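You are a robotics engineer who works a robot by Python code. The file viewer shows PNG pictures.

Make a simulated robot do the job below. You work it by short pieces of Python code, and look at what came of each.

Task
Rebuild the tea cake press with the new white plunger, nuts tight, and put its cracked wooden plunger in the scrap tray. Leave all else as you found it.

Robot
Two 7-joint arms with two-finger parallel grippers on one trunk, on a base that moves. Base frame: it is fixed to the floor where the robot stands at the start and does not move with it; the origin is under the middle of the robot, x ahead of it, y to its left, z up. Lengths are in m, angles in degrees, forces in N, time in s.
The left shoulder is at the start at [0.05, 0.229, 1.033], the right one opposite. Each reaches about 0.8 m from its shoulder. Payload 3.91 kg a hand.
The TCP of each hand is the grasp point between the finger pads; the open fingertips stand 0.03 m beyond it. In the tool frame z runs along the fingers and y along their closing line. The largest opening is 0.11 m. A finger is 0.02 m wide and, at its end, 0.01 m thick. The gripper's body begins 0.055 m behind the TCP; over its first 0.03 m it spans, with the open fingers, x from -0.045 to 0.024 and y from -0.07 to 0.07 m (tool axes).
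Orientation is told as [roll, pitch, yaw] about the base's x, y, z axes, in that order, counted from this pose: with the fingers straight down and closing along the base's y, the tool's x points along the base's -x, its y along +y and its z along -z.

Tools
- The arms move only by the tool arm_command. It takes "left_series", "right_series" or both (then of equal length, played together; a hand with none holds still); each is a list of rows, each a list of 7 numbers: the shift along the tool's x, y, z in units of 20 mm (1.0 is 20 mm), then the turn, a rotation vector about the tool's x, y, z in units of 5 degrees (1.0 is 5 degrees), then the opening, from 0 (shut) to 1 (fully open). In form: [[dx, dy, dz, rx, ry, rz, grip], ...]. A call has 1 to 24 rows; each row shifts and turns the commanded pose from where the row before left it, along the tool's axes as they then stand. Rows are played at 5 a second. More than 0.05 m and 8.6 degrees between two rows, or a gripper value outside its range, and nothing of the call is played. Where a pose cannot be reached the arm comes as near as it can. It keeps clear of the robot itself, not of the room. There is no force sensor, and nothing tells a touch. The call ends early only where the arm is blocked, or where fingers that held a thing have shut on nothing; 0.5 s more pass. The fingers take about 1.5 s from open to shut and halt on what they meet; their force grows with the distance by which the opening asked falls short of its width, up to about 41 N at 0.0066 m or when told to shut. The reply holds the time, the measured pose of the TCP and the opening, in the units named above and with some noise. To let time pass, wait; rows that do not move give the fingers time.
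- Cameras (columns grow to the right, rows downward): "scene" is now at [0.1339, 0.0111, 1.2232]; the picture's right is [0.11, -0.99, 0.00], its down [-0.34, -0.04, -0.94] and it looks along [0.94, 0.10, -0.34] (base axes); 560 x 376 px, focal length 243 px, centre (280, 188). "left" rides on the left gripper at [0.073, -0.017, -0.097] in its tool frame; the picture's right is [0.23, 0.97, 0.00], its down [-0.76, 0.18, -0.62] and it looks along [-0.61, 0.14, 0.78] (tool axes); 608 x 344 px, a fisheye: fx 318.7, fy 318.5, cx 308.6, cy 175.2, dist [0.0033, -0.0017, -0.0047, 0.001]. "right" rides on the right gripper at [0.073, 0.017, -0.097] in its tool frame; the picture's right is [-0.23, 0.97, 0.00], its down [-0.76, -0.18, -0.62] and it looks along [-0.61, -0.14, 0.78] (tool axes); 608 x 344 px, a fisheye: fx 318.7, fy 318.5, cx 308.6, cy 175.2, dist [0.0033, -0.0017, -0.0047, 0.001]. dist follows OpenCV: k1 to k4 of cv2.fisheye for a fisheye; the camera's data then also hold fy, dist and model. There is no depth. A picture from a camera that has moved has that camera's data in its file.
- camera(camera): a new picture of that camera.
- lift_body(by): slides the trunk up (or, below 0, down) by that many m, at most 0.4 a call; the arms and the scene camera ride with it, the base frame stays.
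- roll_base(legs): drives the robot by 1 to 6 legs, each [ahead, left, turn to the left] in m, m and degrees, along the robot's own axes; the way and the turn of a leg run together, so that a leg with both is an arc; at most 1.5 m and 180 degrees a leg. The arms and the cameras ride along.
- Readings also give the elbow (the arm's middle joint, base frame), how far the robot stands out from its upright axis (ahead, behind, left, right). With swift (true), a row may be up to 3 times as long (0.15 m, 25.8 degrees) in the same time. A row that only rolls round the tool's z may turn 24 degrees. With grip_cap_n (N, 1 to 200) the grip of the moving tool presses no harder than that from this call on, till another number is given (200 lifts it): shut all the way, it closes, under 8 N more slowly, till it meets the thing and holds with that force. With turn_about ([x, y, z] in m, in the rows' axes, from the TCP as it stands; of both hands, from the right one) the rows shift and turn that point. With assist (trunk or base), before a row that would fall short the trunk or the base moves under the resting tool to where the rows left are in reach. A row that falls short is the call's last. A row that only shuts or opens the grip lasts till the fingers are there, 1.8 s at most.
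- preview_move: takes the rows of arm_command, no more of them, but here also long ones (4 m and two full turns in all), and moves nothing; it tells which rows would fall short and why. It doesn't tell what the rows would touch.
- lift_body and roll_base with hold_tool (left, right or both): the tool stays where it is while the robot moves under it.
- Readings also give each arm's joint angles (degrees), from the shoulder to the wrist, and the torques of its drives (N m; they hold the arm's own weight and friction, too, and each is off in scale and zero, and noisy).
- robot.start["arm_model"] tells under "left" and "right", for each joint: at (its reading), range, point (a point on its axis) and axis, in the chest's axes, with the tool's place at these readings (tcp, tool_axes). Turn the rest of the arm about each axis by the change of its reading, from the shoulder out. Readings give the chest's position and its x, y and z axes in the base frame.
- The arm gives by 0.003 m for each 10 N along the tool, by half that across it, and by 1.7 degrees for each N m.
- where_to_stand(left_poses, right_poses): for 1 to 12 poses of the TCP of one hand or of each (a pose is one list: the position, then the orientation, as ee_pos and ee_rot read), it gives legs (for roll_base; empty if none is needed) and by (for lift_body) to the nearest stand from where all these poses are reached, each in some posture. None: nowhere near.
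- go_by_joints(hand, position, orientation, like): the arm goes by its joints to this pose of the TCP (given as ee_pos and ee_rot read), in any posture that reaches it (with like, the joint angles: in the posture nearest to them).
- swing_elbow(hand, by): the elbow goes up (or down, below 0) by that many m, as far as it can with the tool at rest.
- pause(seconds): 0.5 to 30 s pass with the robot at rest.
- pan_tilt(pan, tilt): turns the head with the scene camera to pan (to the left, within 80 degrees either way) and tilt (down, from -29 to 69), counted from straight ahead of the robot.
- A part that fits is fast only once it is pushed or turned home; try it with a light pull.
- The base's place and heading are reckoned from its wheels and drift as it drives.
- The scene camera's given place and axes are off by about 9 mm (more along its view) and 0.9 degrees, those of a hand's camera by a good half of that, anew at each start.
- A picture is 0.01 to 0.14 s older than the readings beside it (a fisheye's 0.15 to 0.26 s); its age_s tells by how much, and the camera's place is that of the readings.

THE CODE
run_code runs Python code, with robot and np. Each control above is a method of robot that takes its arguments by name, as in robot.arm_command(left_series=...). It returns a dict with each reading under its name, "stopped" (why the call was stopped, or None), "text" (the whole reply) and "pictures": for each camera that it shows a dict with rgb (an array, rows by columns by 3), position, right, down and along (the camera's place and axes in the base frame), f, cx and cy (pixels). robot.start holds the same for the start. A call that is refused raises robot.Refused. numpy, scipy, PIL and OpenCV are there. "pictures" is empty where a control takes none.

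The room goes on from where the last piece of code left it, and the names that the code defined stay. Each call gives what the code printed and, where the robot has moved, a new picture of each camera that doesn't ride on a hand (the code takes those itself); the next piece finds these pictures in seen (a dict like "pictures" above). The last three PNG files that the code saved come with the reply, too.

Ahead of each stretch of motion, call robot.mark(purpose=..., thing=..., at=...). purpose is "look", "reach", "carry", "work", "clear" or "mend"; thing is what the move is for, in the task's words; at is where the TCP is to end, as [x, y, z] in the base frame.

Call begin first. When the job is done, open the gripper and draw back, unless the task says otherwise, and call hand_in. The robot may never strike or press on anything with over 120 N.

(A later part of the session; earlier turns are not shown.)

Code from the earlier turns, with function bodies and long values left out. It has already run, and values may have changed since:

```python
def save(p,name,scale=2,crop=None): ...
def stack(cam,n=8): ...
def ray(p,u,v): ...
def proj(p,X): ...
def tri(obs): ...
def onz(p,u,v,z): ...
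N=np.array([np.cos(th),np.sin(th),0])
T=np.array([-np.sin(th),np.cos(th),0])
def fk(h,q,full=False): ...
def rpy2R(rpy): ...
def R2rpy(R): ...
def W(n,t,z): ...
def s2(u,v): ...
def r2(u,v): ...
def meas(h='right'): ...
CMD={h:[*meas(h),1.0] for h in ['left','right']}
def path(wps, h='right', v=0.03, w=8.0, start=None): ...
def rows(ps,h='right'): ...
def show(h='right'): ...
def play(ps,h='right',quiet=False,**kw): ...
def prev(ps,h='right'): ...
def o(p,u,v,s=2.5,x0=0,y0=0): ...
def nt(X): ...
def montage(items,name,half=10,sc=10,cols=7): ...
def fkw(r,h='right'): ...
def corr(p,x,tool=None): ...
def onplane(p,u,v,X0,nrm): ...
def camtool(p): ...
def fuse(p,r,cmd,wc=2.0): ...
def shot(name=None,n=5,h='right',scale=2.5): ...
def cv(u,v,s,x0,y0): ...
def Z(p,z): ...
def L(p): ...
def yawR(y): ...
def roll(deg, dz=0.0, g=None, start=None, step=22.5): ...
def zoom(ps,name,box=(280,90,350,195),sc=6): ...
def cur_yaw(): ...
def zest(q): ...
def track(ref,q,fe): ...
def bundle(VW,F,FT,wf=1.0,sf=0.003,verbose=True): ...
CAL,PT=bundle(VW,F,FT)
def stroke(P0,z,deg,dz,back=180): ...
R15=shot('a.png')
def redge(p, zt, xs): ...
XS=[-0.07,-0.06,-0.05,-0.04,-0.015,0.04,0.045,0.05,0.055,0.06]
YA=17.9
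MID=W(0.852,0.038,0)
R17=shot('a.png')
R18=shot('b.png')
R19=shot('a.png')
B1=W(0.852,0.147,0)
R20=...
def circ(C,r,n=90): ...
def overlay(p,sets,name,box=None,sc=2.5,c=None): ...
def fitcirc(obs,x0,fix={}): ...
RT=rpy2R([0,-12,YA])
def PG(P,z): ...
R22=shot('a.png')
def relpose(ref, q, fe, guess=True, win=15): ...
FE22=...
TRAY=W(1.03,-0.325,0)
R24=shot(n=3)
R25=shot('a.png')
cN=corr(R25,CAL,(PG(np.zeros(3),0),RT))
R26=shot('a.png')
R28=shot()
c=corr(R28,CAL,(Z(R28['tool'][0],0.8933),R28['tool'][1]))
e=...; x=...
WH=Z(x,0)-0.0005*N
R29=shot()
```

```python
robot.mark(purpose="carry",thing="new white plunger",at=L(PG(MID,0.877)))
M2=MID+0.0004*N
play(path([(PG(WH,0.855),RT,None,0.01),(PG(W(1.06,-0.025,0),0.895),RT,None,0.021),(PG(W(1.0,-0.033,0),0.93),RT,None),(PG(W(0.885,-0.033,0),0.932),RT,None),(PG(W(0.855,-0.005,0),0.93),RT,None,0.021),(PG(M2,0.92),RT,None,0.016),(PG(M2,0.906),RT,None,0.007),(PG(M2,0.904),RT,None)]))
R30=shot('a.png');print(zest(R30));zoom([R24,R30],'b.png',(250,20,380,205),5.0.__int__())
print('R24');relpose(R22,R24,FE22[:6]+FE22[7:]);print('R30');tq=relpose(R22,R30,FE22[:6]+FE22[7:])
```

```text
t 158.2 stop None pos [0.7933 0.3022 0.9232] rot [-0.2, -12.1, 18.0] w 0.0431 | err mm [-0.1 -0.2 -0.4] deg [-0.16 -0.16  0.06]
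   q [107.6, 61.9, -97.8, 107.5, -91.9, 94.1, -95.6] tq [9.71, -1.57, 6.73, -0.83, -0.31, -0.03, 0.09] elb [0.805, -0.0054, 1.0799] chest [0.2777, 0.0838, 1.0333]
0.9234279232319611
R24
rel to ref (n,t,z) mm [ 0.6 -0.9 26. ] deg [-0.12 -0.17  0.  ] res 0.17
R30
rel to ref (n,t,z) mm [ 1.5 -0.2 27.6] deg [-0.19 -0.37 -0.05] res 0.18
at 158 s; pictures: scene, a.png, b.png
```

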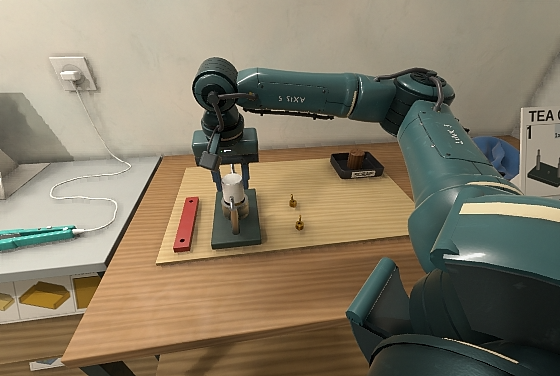

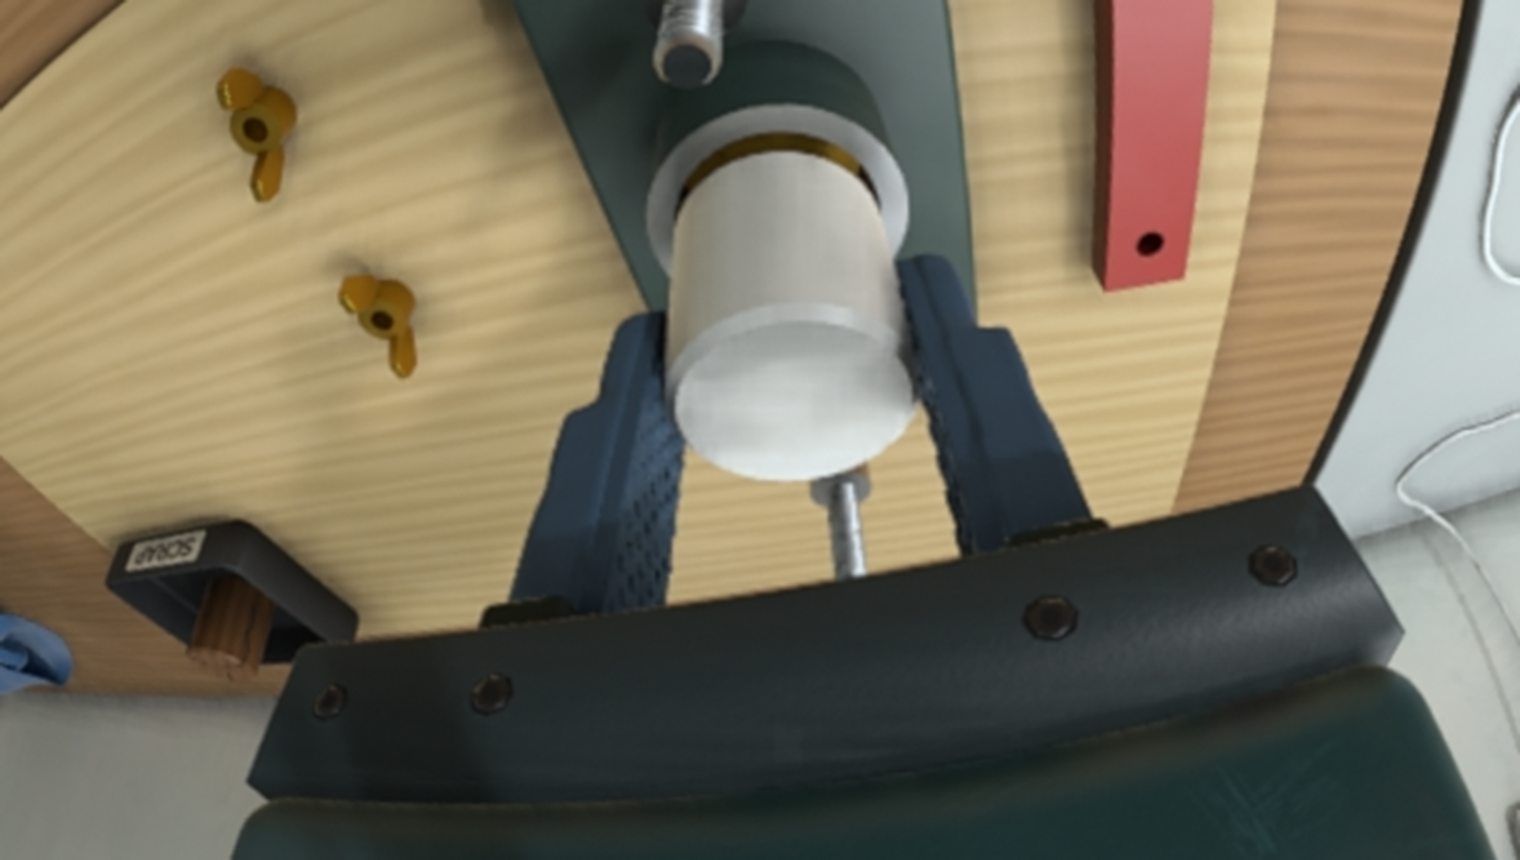

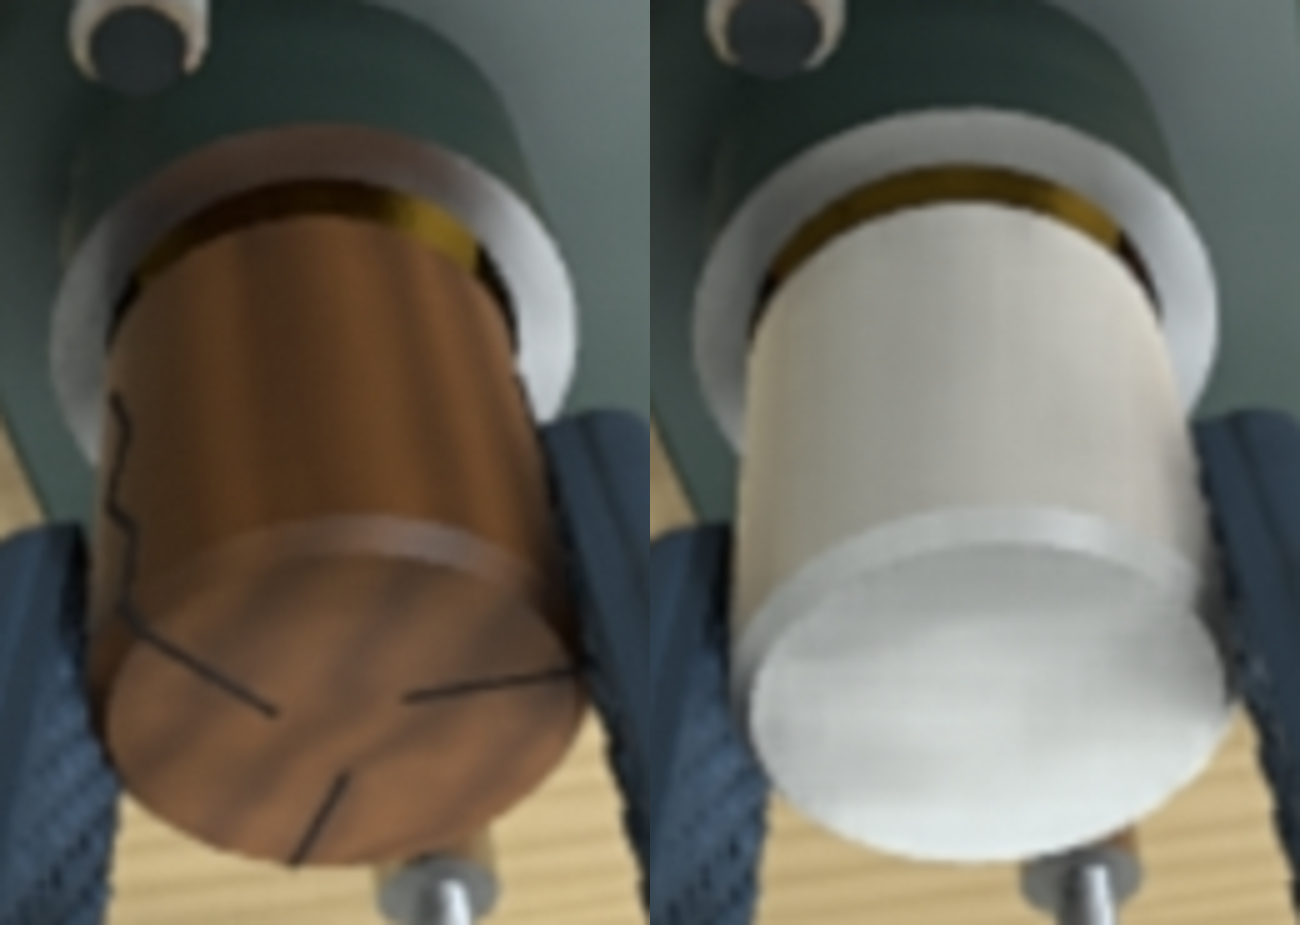

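```python
M2=MID+0.0001*N
play(path([(PG(M2,0.892),RT,None,0.003)]))
q=shot(n=2);print(zest(q),CMD['right'][0])
if zest(q)-CMD['right'][0][2]<0.003:
    robot.mark(purpose="work",thing="new white plunger",at=L(PG(MID,0.877)))
    play(path([(PG(M2,0.873),RT,None,0.0032)]))
R31=shot('a.png');print(zest(R31));zoom([R22,R31],'b.png',(250,20,380,205),5)
tq=relpose(R22,R31,FE22)
```

```text
t 159.7 stop None pos [0.7935 0.3025 0.9113] rot [-0.2, -12.1, 18.0] w 0.0431 | err mm [ 0.4  0.1 -0.3] deg [-0.16 -0.16  0.06]
   q [106.4, 62.3, -98.2, 108.2, -92.9, 92.9, -95.1] tq [9.92, -2.25, 6.43, -1.27, -0.22, 0.05, 0.14] elb [0.8065, -0.0042, 1.0759] chest [0.2777, 0.0838, 1.0333]
0.9113887444708337 [0.7931 0.3024 0.9116]
t 161.1 stop None pos [0.7932 0.3017 0.896 ] rot [-0.2, -12.2, 18.0] w 0.0431 | err mm [ 0.1 -0.7  3.4] deg [-0.12 -0.25  0.06]
   q [104.5, 62.7, -98.9, 108.9, -94.6, 90.9, -94.6] tq [6.63, -1.22, 4.98, -0.21, -0.01, -0.21, 0.15] elb [0.8074, -0.0068, 1.0698] chest [0.2773, 0.0835, 1.0335]
0.895546298192831
rel to ref (n,t,z) mm [ 0.6 -1.5 -0.5] deg [ 0.01 -0.32 -0.01] res 0.13
at 161 s; pictures: scene, a.png, b.png
```

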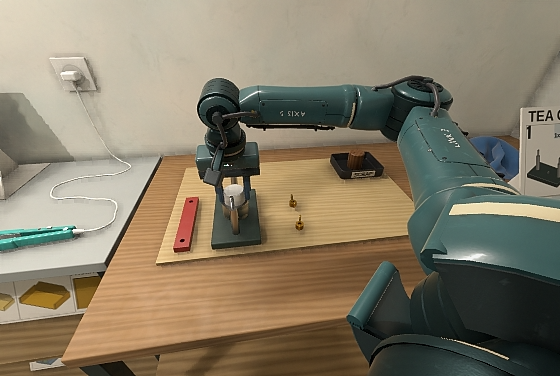

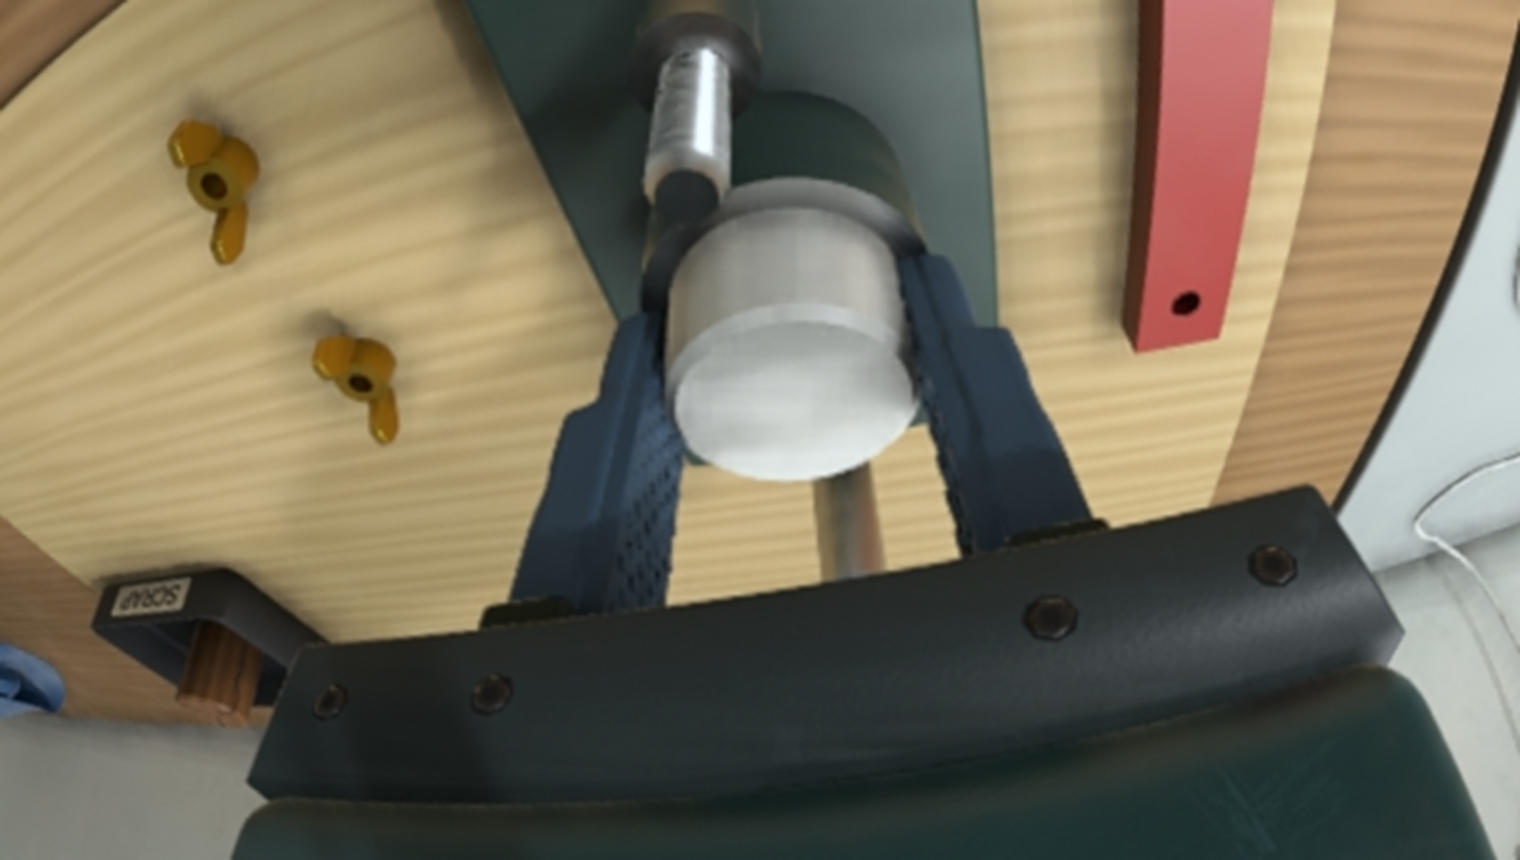

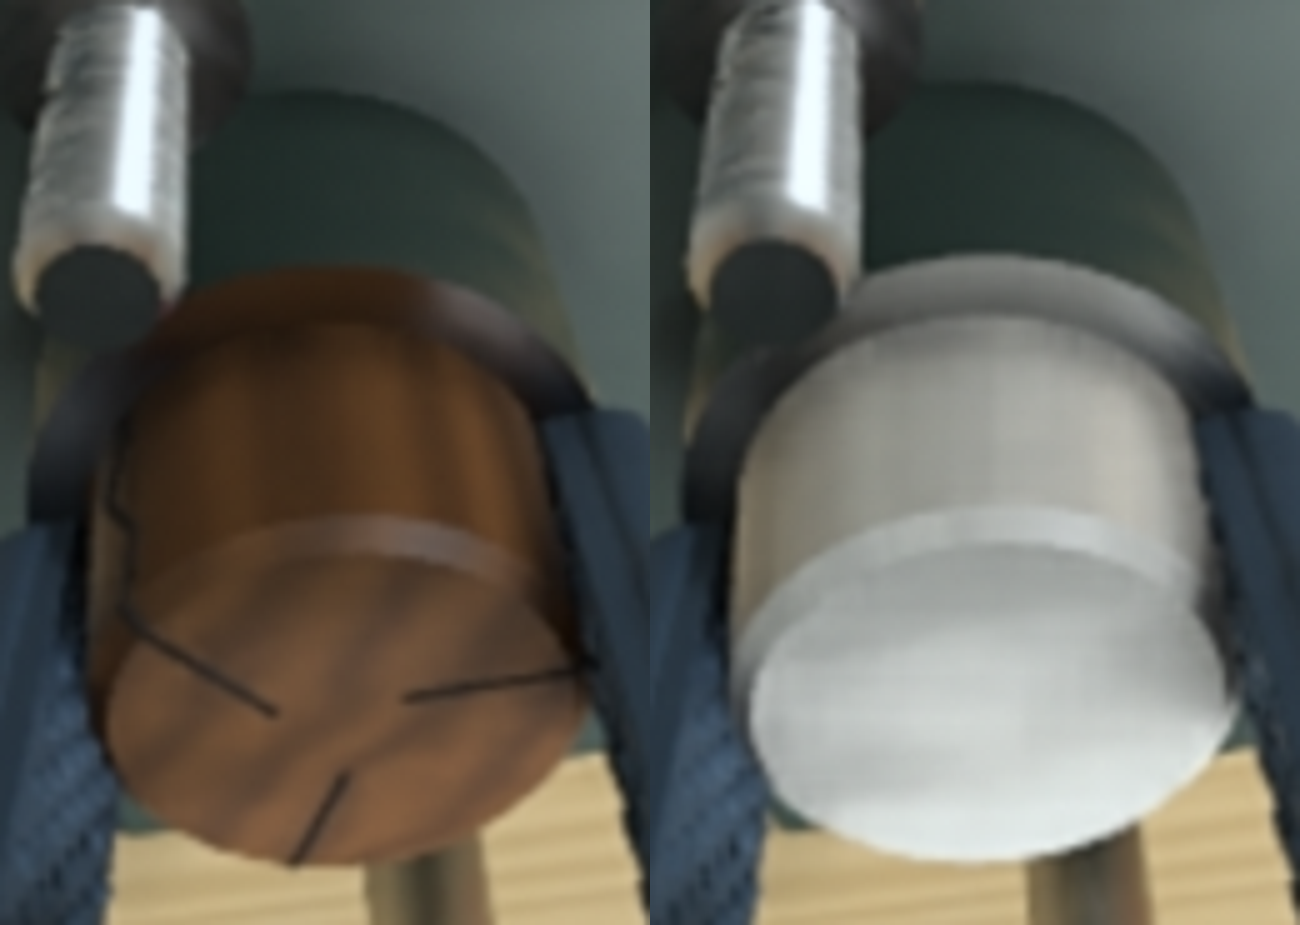

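```python
robot.mark(purpose="clear",thing="new white plunger",at=L(PG(MID,0.92)))
play(path([(PG(M2,0.876),RT,None),(PG(M2,0.876),RT,0.062),(PG(MID,0.92),RT,None,0.022)]),quiet=True)
R32=shot('c.png',n=3)
robot.mark(purpose="reach",thing="press bar",at=L(Z(B1,0.8415)))
play(path([(W(0.848,0.06,0.96),RT,0.058),(W(0.85,0.125,0.945),[0,-4,YA],0.05),(Z(B1,0.90),yawR(YA),0.046),(Z(B1,0.848),yawR(YA),None,0.018),(Z(B1,0.8415),yawR(YA),None,0.0033)]))
R33=shot('a.png');print(zest(R33))
zoom([R20,R33],'b.png',(220,0,390,245),4);redge(R33,0.0205,XS[2:-1]);redge(R20,0.0205,XS[2:-1])
```

```text
t 165.3 stop None pos [0.7589 0.4062 0.841 ] rot [-0.1, 0.0, 18.1] w 0.0462 | err mm [-3.9 -0.9 -0.5] deg [-0.1  -0.03  0.2 ]
   q [95.0, 41.6, -97.8, 83.9, -86.0, 86.1, -98.5] tq [12.26, -1.15, 6.35, -0.65, -0.07, -0.03, 0.2] elb [0.7892, 0.1083, 1.0534] chest [0.2777, 0.0831, 1.0319]
0.8407676637416348
bar centre y -1.28 mm, slope -0.22 deg, widths [29.7 29.7 29.8 29.9 29.8 30.  29.9]
bar centre y 0.01 mm, slope -0.15 deg, widths [30.3 30.2 30.  30.1 30.1 30.2 30.1]
at 165 s; pictures: scene, c.png, a.png, b.png
```

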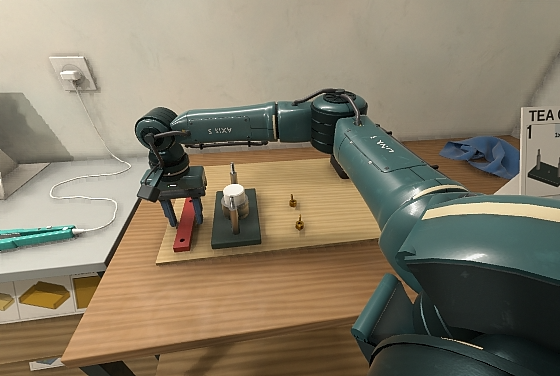

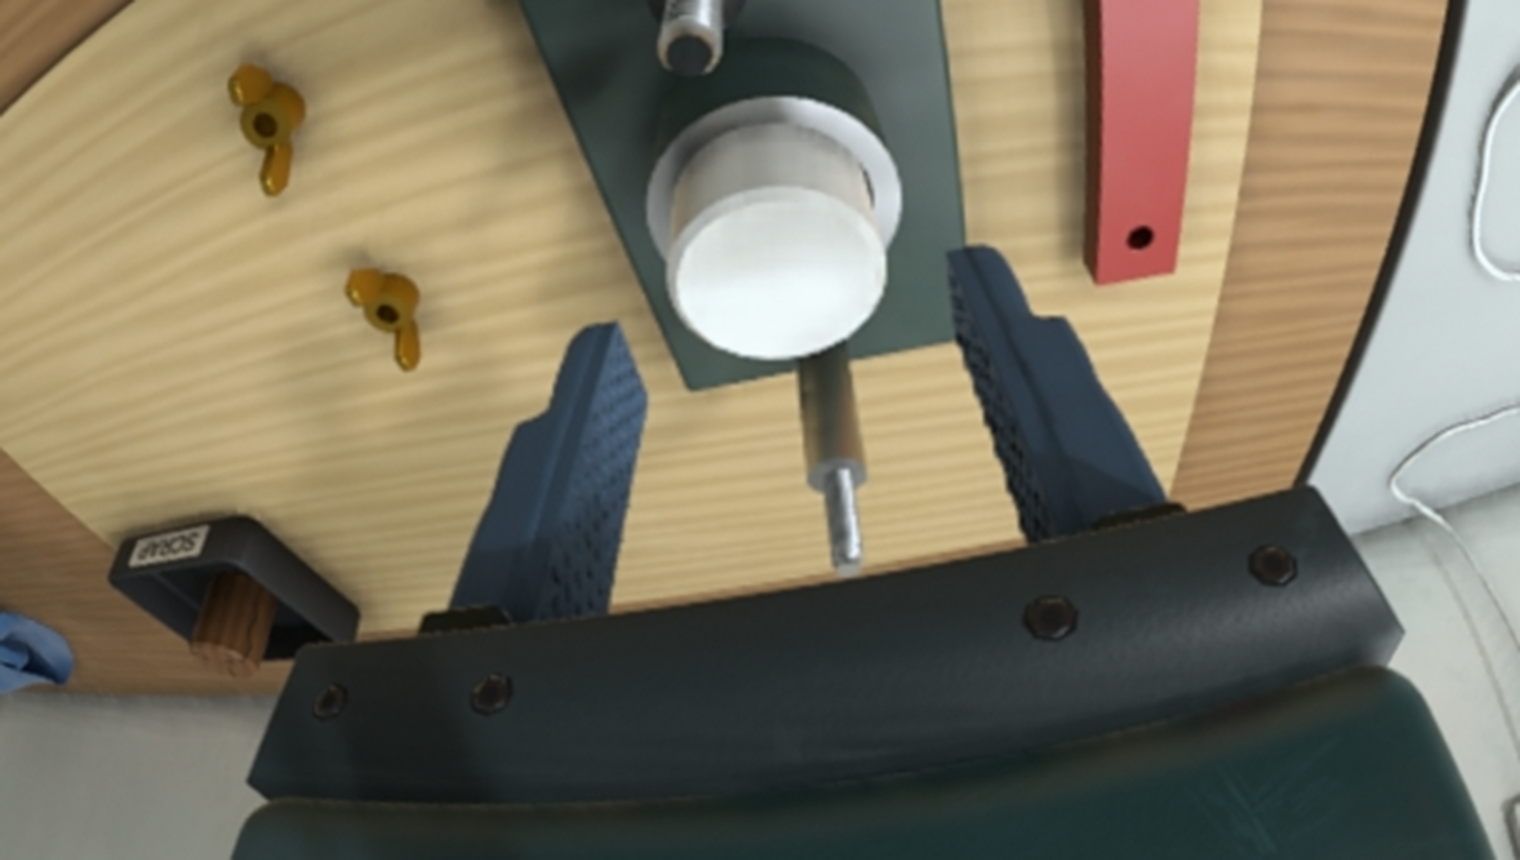

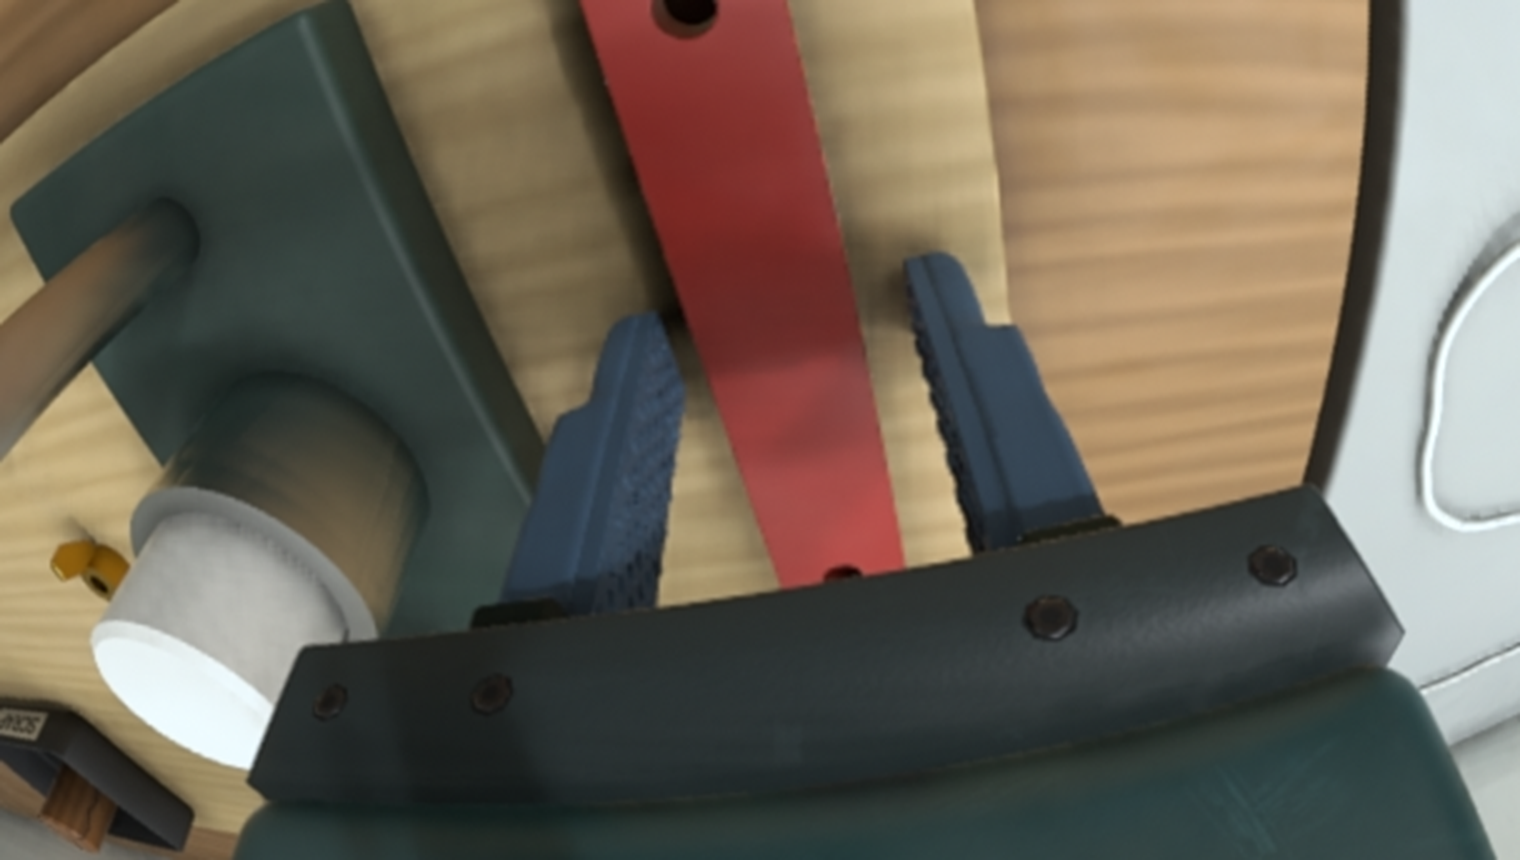

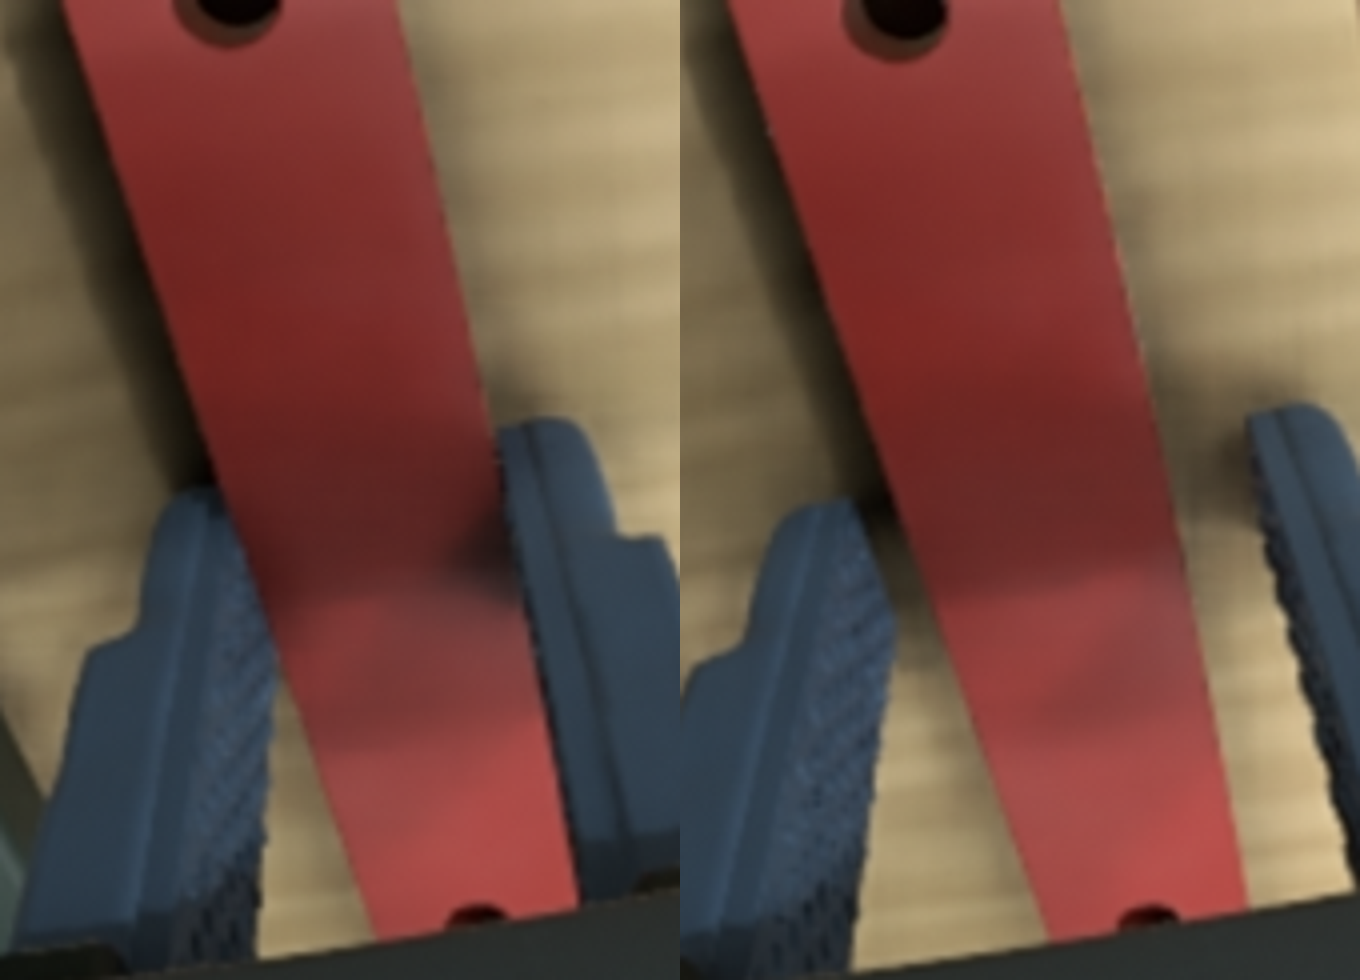

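```python
B2=B1+0.0015*N-0.0012*T
play(path([(Z(B2,0.8405),yawR(YA),0.04),(Z(B2,0.8405),yawR(YA),0.0)]))
robot.mark(purpose="carry",thing="press bar",at=L(Z(MID,0.9245)))
play(path([(Z(B2,0.85),yawR(YA),None,0.01),(Z(B2,0.93),yawR(YA),None,0.027),(W(0.852,0.11,0.968),yawR(YA),None),(W(0.852,0.05,0.972),yawR(YA),None,0.02),(Z(MID,0.966),yawR(YA),None,0.007),(Z(MID,0.957),yawR(YA),None,0.0045),(Z(MID,0.956),yawR(YA),None)]))
R34=shot('a.png');print(zest(R34))
zoom([R19,R34],'b.png',(220,0,390,245),4);redge(R34,0.0205,XS[2:-1]);redge(R19,0.0205,XS[2:-1])
FE19=[(328,137,0.819),(422,333,0.819),(183,573,0.82),(120,602,0.83),(1410,560,0.70),(318,95,0.826),(437,380,0.83)]
tq=relpose(R19,R34,[f for f in FE19 if f[2]>0.75])
```

```text
t 166.0 stop None pos [0.7604 0.4054 0.8409] rot [-0.1, -0.1, 18.1] w 0.0295 | err mm [-4.2 -1.   0.4] deg [-0.06 -0.13  0.2 ]
   q [95.0, 41.8, -97.8, 83.8, -86.0, 86.2, -98.7] tq [12.59, -0.73, 6.84, -0.64, -0.17, 0.02, 0.09] elb [0.7907, 0.1075, 1.0509] chest [0.2777, 0.0831, 1.0319]
t 169.5 stop None pos [0.795  0.3022 0.9564] rot [-0.1, 0.0, 18.1] w 0.0294 | err mm [-2.  -1.4  0.4] deg [-0.1  -0.03  0.2 ]
   q [107.9, 59.3, -93.2, 96.3, -79.7, 101.3, -102.6] tq [9.98, -1.64, 7.13, -1.46, -0.12, -0.11, 0.11] elb [0.8015, 0.0065, 1.0849] chest [0.2778, 0.0831, 1.0319]
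0.955943648703149
bar centre y -0.02 mm, slope -0.26 deg, widths [30.  30.1 30.  30.  30.3 30.2 30.3]
bar centre y 0.07 mm, slope -0.13 deg, widths [30.2 30.1 29.8 30.1 30.2 30.2 30.1]
rel to ref (n,t,z) mm [-1.5  0.1  9.3] deg [-0.24  0.15 -0.08] res 0.12
at 169 s; pictures: scene, a.png, b.png
```

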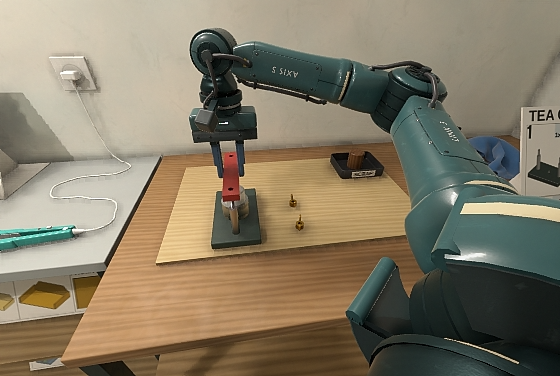

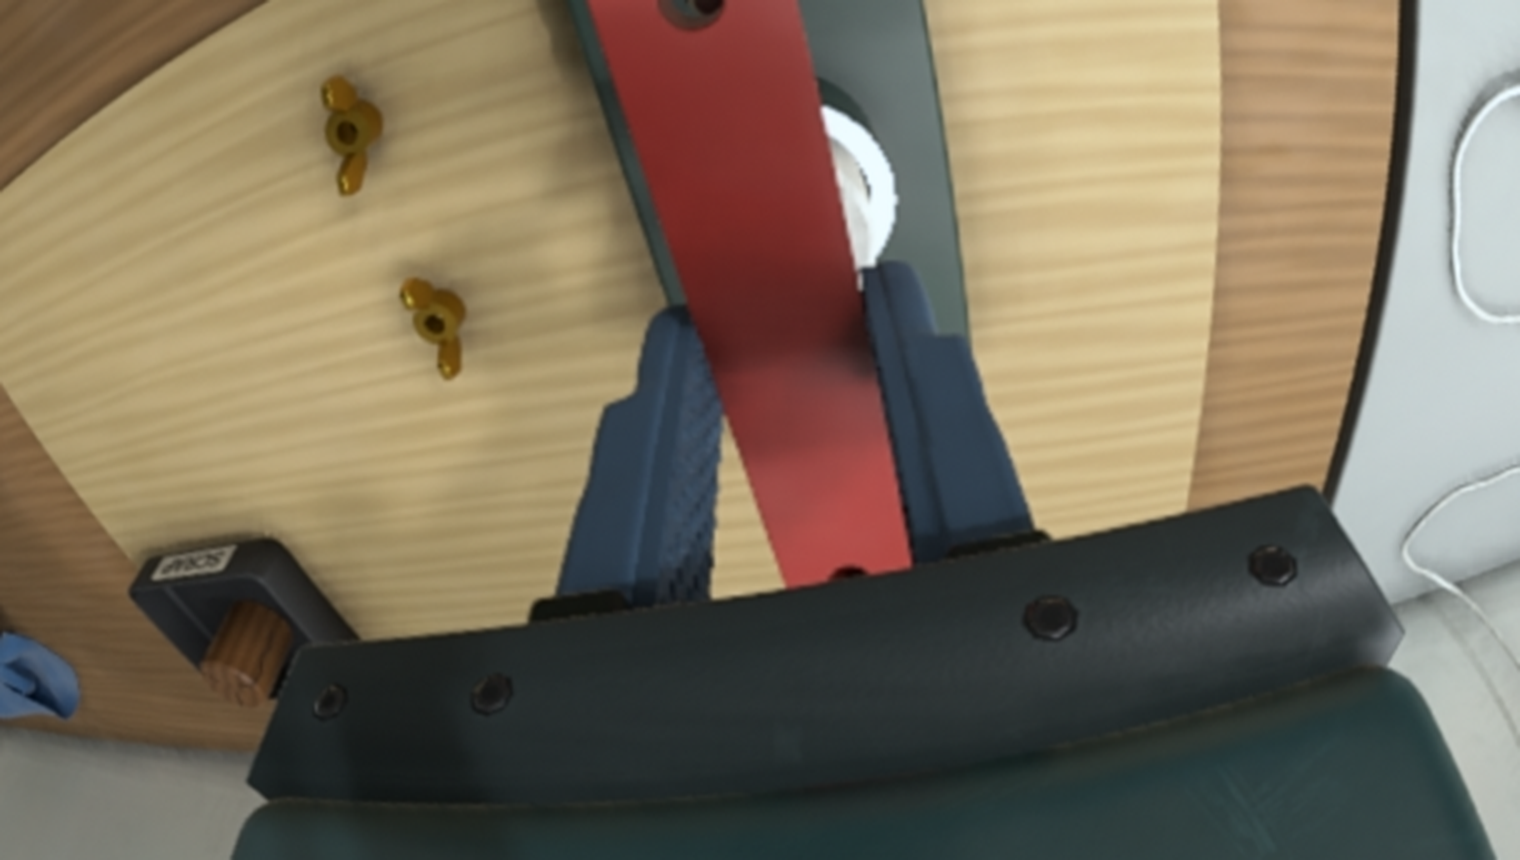

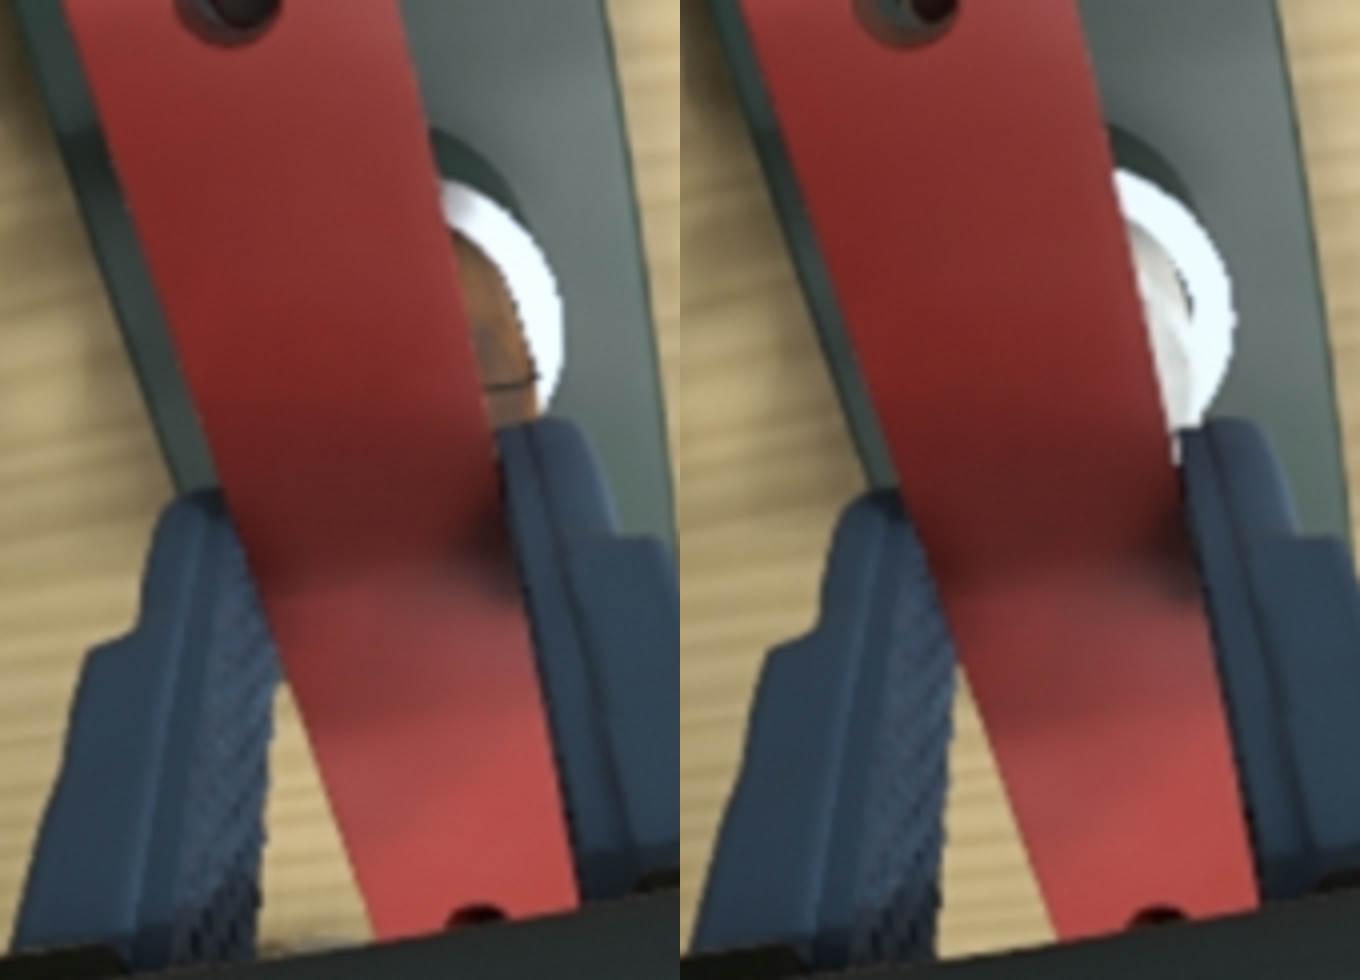

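```python
FE19=[f for f in FE19 if f[2]>0.75]
relpose(R19,R17,FE19);relpose(R19,R18,FE19)
M3=MID+0.0008*N+0.0002*T
play(path([(Z(M3,0.954),yawR(YA),None),(Z(M3,0.944),yawR(YA),None,0.0025)]))
q=shot(n=2);print(zest(q));tq=relpose(R19,q,FE19)
if zest(q)-CMD['right'][0][2]<0.003:
    robot.mark(purpose="work",thing="press bar",at=L(Z(MID,0.9245)))
    play(path([(Z(M3,0.9205),yawR(YA),None,0.0034)]))
R35=shot('a.png');print(zest(R35));tq=relpose(R19,R35,FE19)
zoom([R17,R35],'b.png',(220,0,390,245),4)
```

```text
rel to ref (n,t,z) mm [  0.5  -0.5 -22.4] deg [ 0.13  0.06 -0.02] res 0.25
rel to ref (n,t,z) mm [  0.5  -0.6 -15.1] deg [0.07 0.07 0.01] res 0.16
t 170.9 stop None pos [0.7976 0.3027 0.9433] rot [0.0, -0.2, 18.0] w 0.0294 | err mm [-0.1 -1.3 -0.7] deg [ 0.06 -0.19  0.1 ]
   q [107.1, 59.7, -94.4, 96.9, -80.5, 99.3, -102.5] tq [10.37, -3.43, 7.21, -0.14, 1.05, 0.27, 0.13] elb [0.803, 0.0056, 1.0814] chest [0.2777, 0.083, 1.0337]
0.9434916376709153
rel to ref (n,t,z) mm [ 0.2  0.1 -3.7] deg [-0.19 -0.1  -0.24] res 0.27
t 172.5 stop None pos [0.7973 0.3033 0.9236] rot [0.1, 0.0, 18.0] w 0.0294 | err mm [-0.4 -0.7  3.1] deg [0.1  0.03 0.1 ]
   q [104.8, 60.5, -95.0, 98.0, -81.8, 96.8, -102.5] tq [7.94, -1.5, 5.21, 0.94, 0.72, 0.32, 0.22] elb [0.8071, 0.0044, 1.0726] chest [0.2773, 0.0831, 1.0338]
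0.9236392078157544
rel to ref (n,t,z) mm [ -0.1  -0.1 -22.1] deg [ 0.08  0.02 -0.16] res 0.24
at 172 s; pictures: scene, a.png, b.png
```

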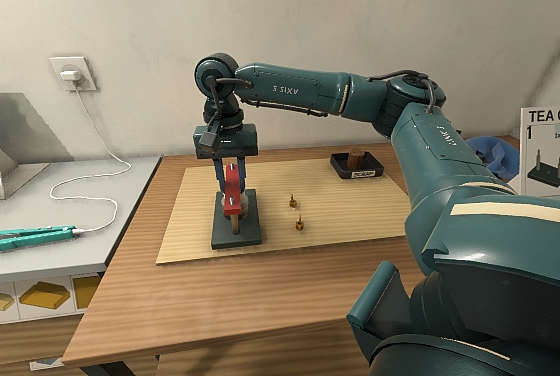

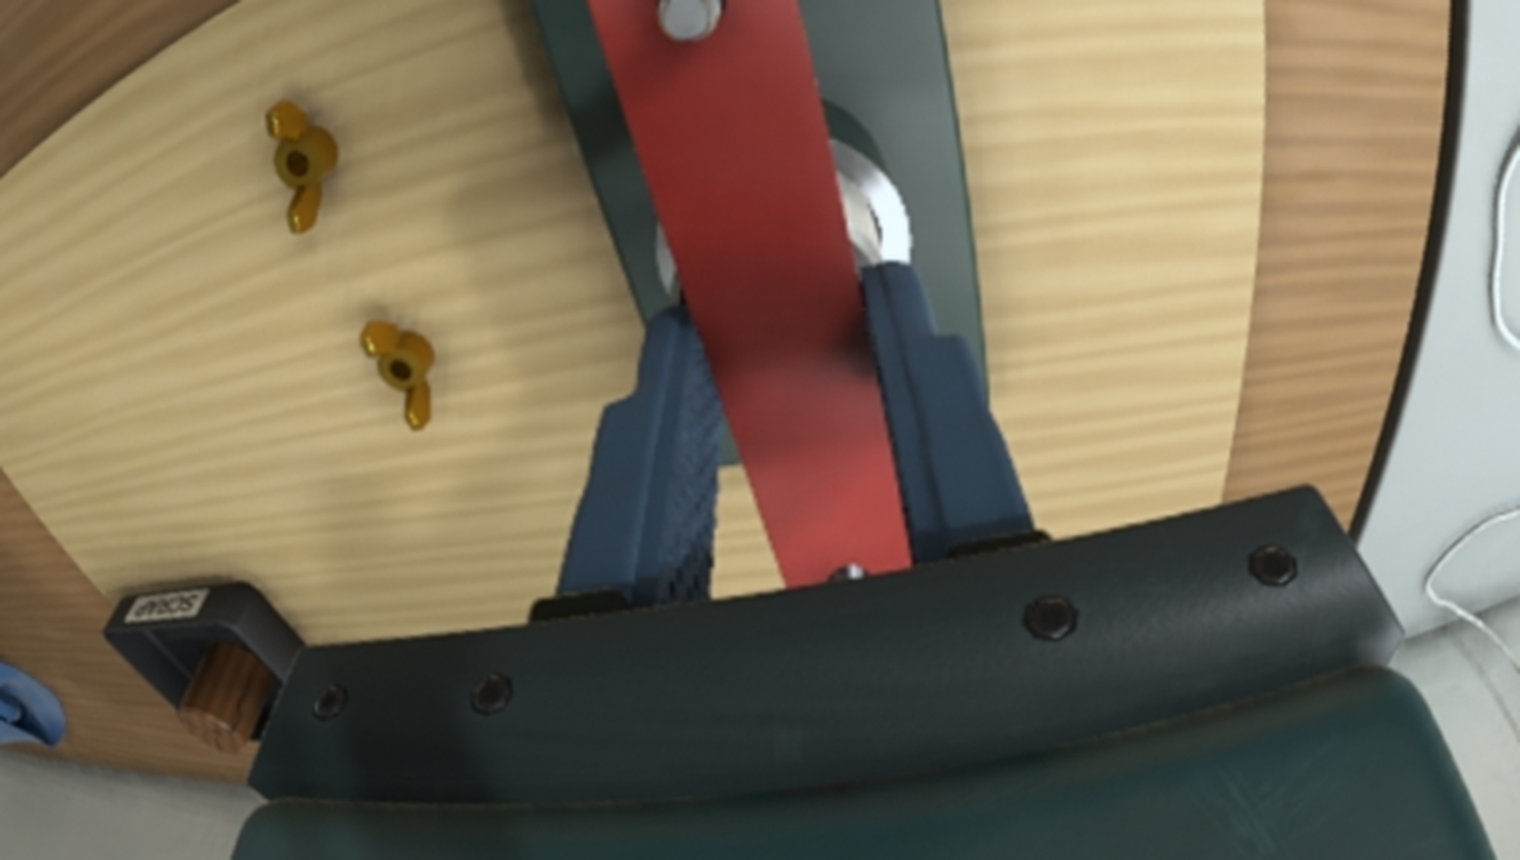

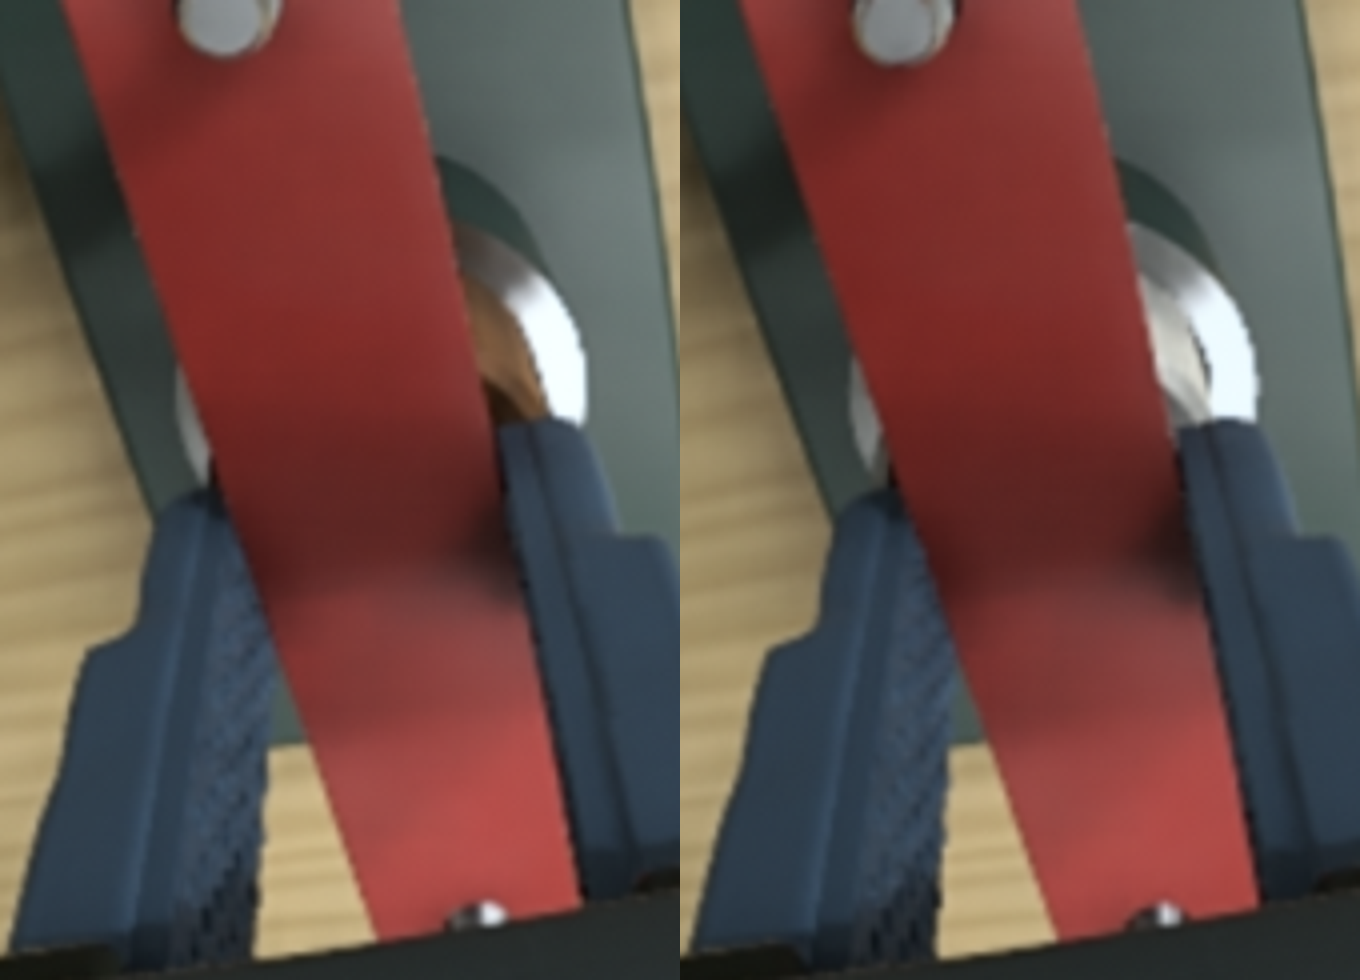

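```python
robot.mark(purpose="clear",thing="press bar",at=L(Z(MID,0.965)))
play(path([(Z(M3,0.924),yawR(YA),None),(Z(M3,0.924),yawR(YA),0.044),(Z(M3,0.962),yawR(YA),None,0.019)]),quiet=True)
N2b=W(0.879,-0.1002,0)
robot.mark(purpose="reach",thing="far nut",at=L(Z(N2b,0.84)))
play(path([(W(0.858,0.01,0.968),yawR(YA),0.04),(W(0.873,-0.07,0.95),yawR(YA),0.036),(Z(N2b,0.89),yawR(YA),None),(Z(N2b,0.848),yawR(YA),None,0.014),(Z(N2b,0.8405),yawR(YA),None,0.004)]))
R36=shot('a.png');print(zest(R36));zoom([R15,R36],'b.png',sc=7)
```

```text
t 176.5 stop None pos [0.8668 0.1813 0.8414] rot [-0.4, -0.2, 18.2] w 0.0351 | err mm [0.8 0.4 0.9] deg [-0.32 -0.31  0.3 ]
   q [97.3, 82.5, -98.4, 103.5, -89.6, 88.9, -119.3] tq [6.21, -1.28, 6.74, -0.11, -0.02, 0.01, 0.07] elb [0.7866, -0.1078, 1.0369] chest [0.2773, 0.0832, 1.0342]
0.8416340115264929
at 177 s; pictures: scene, a.png, b.png
```

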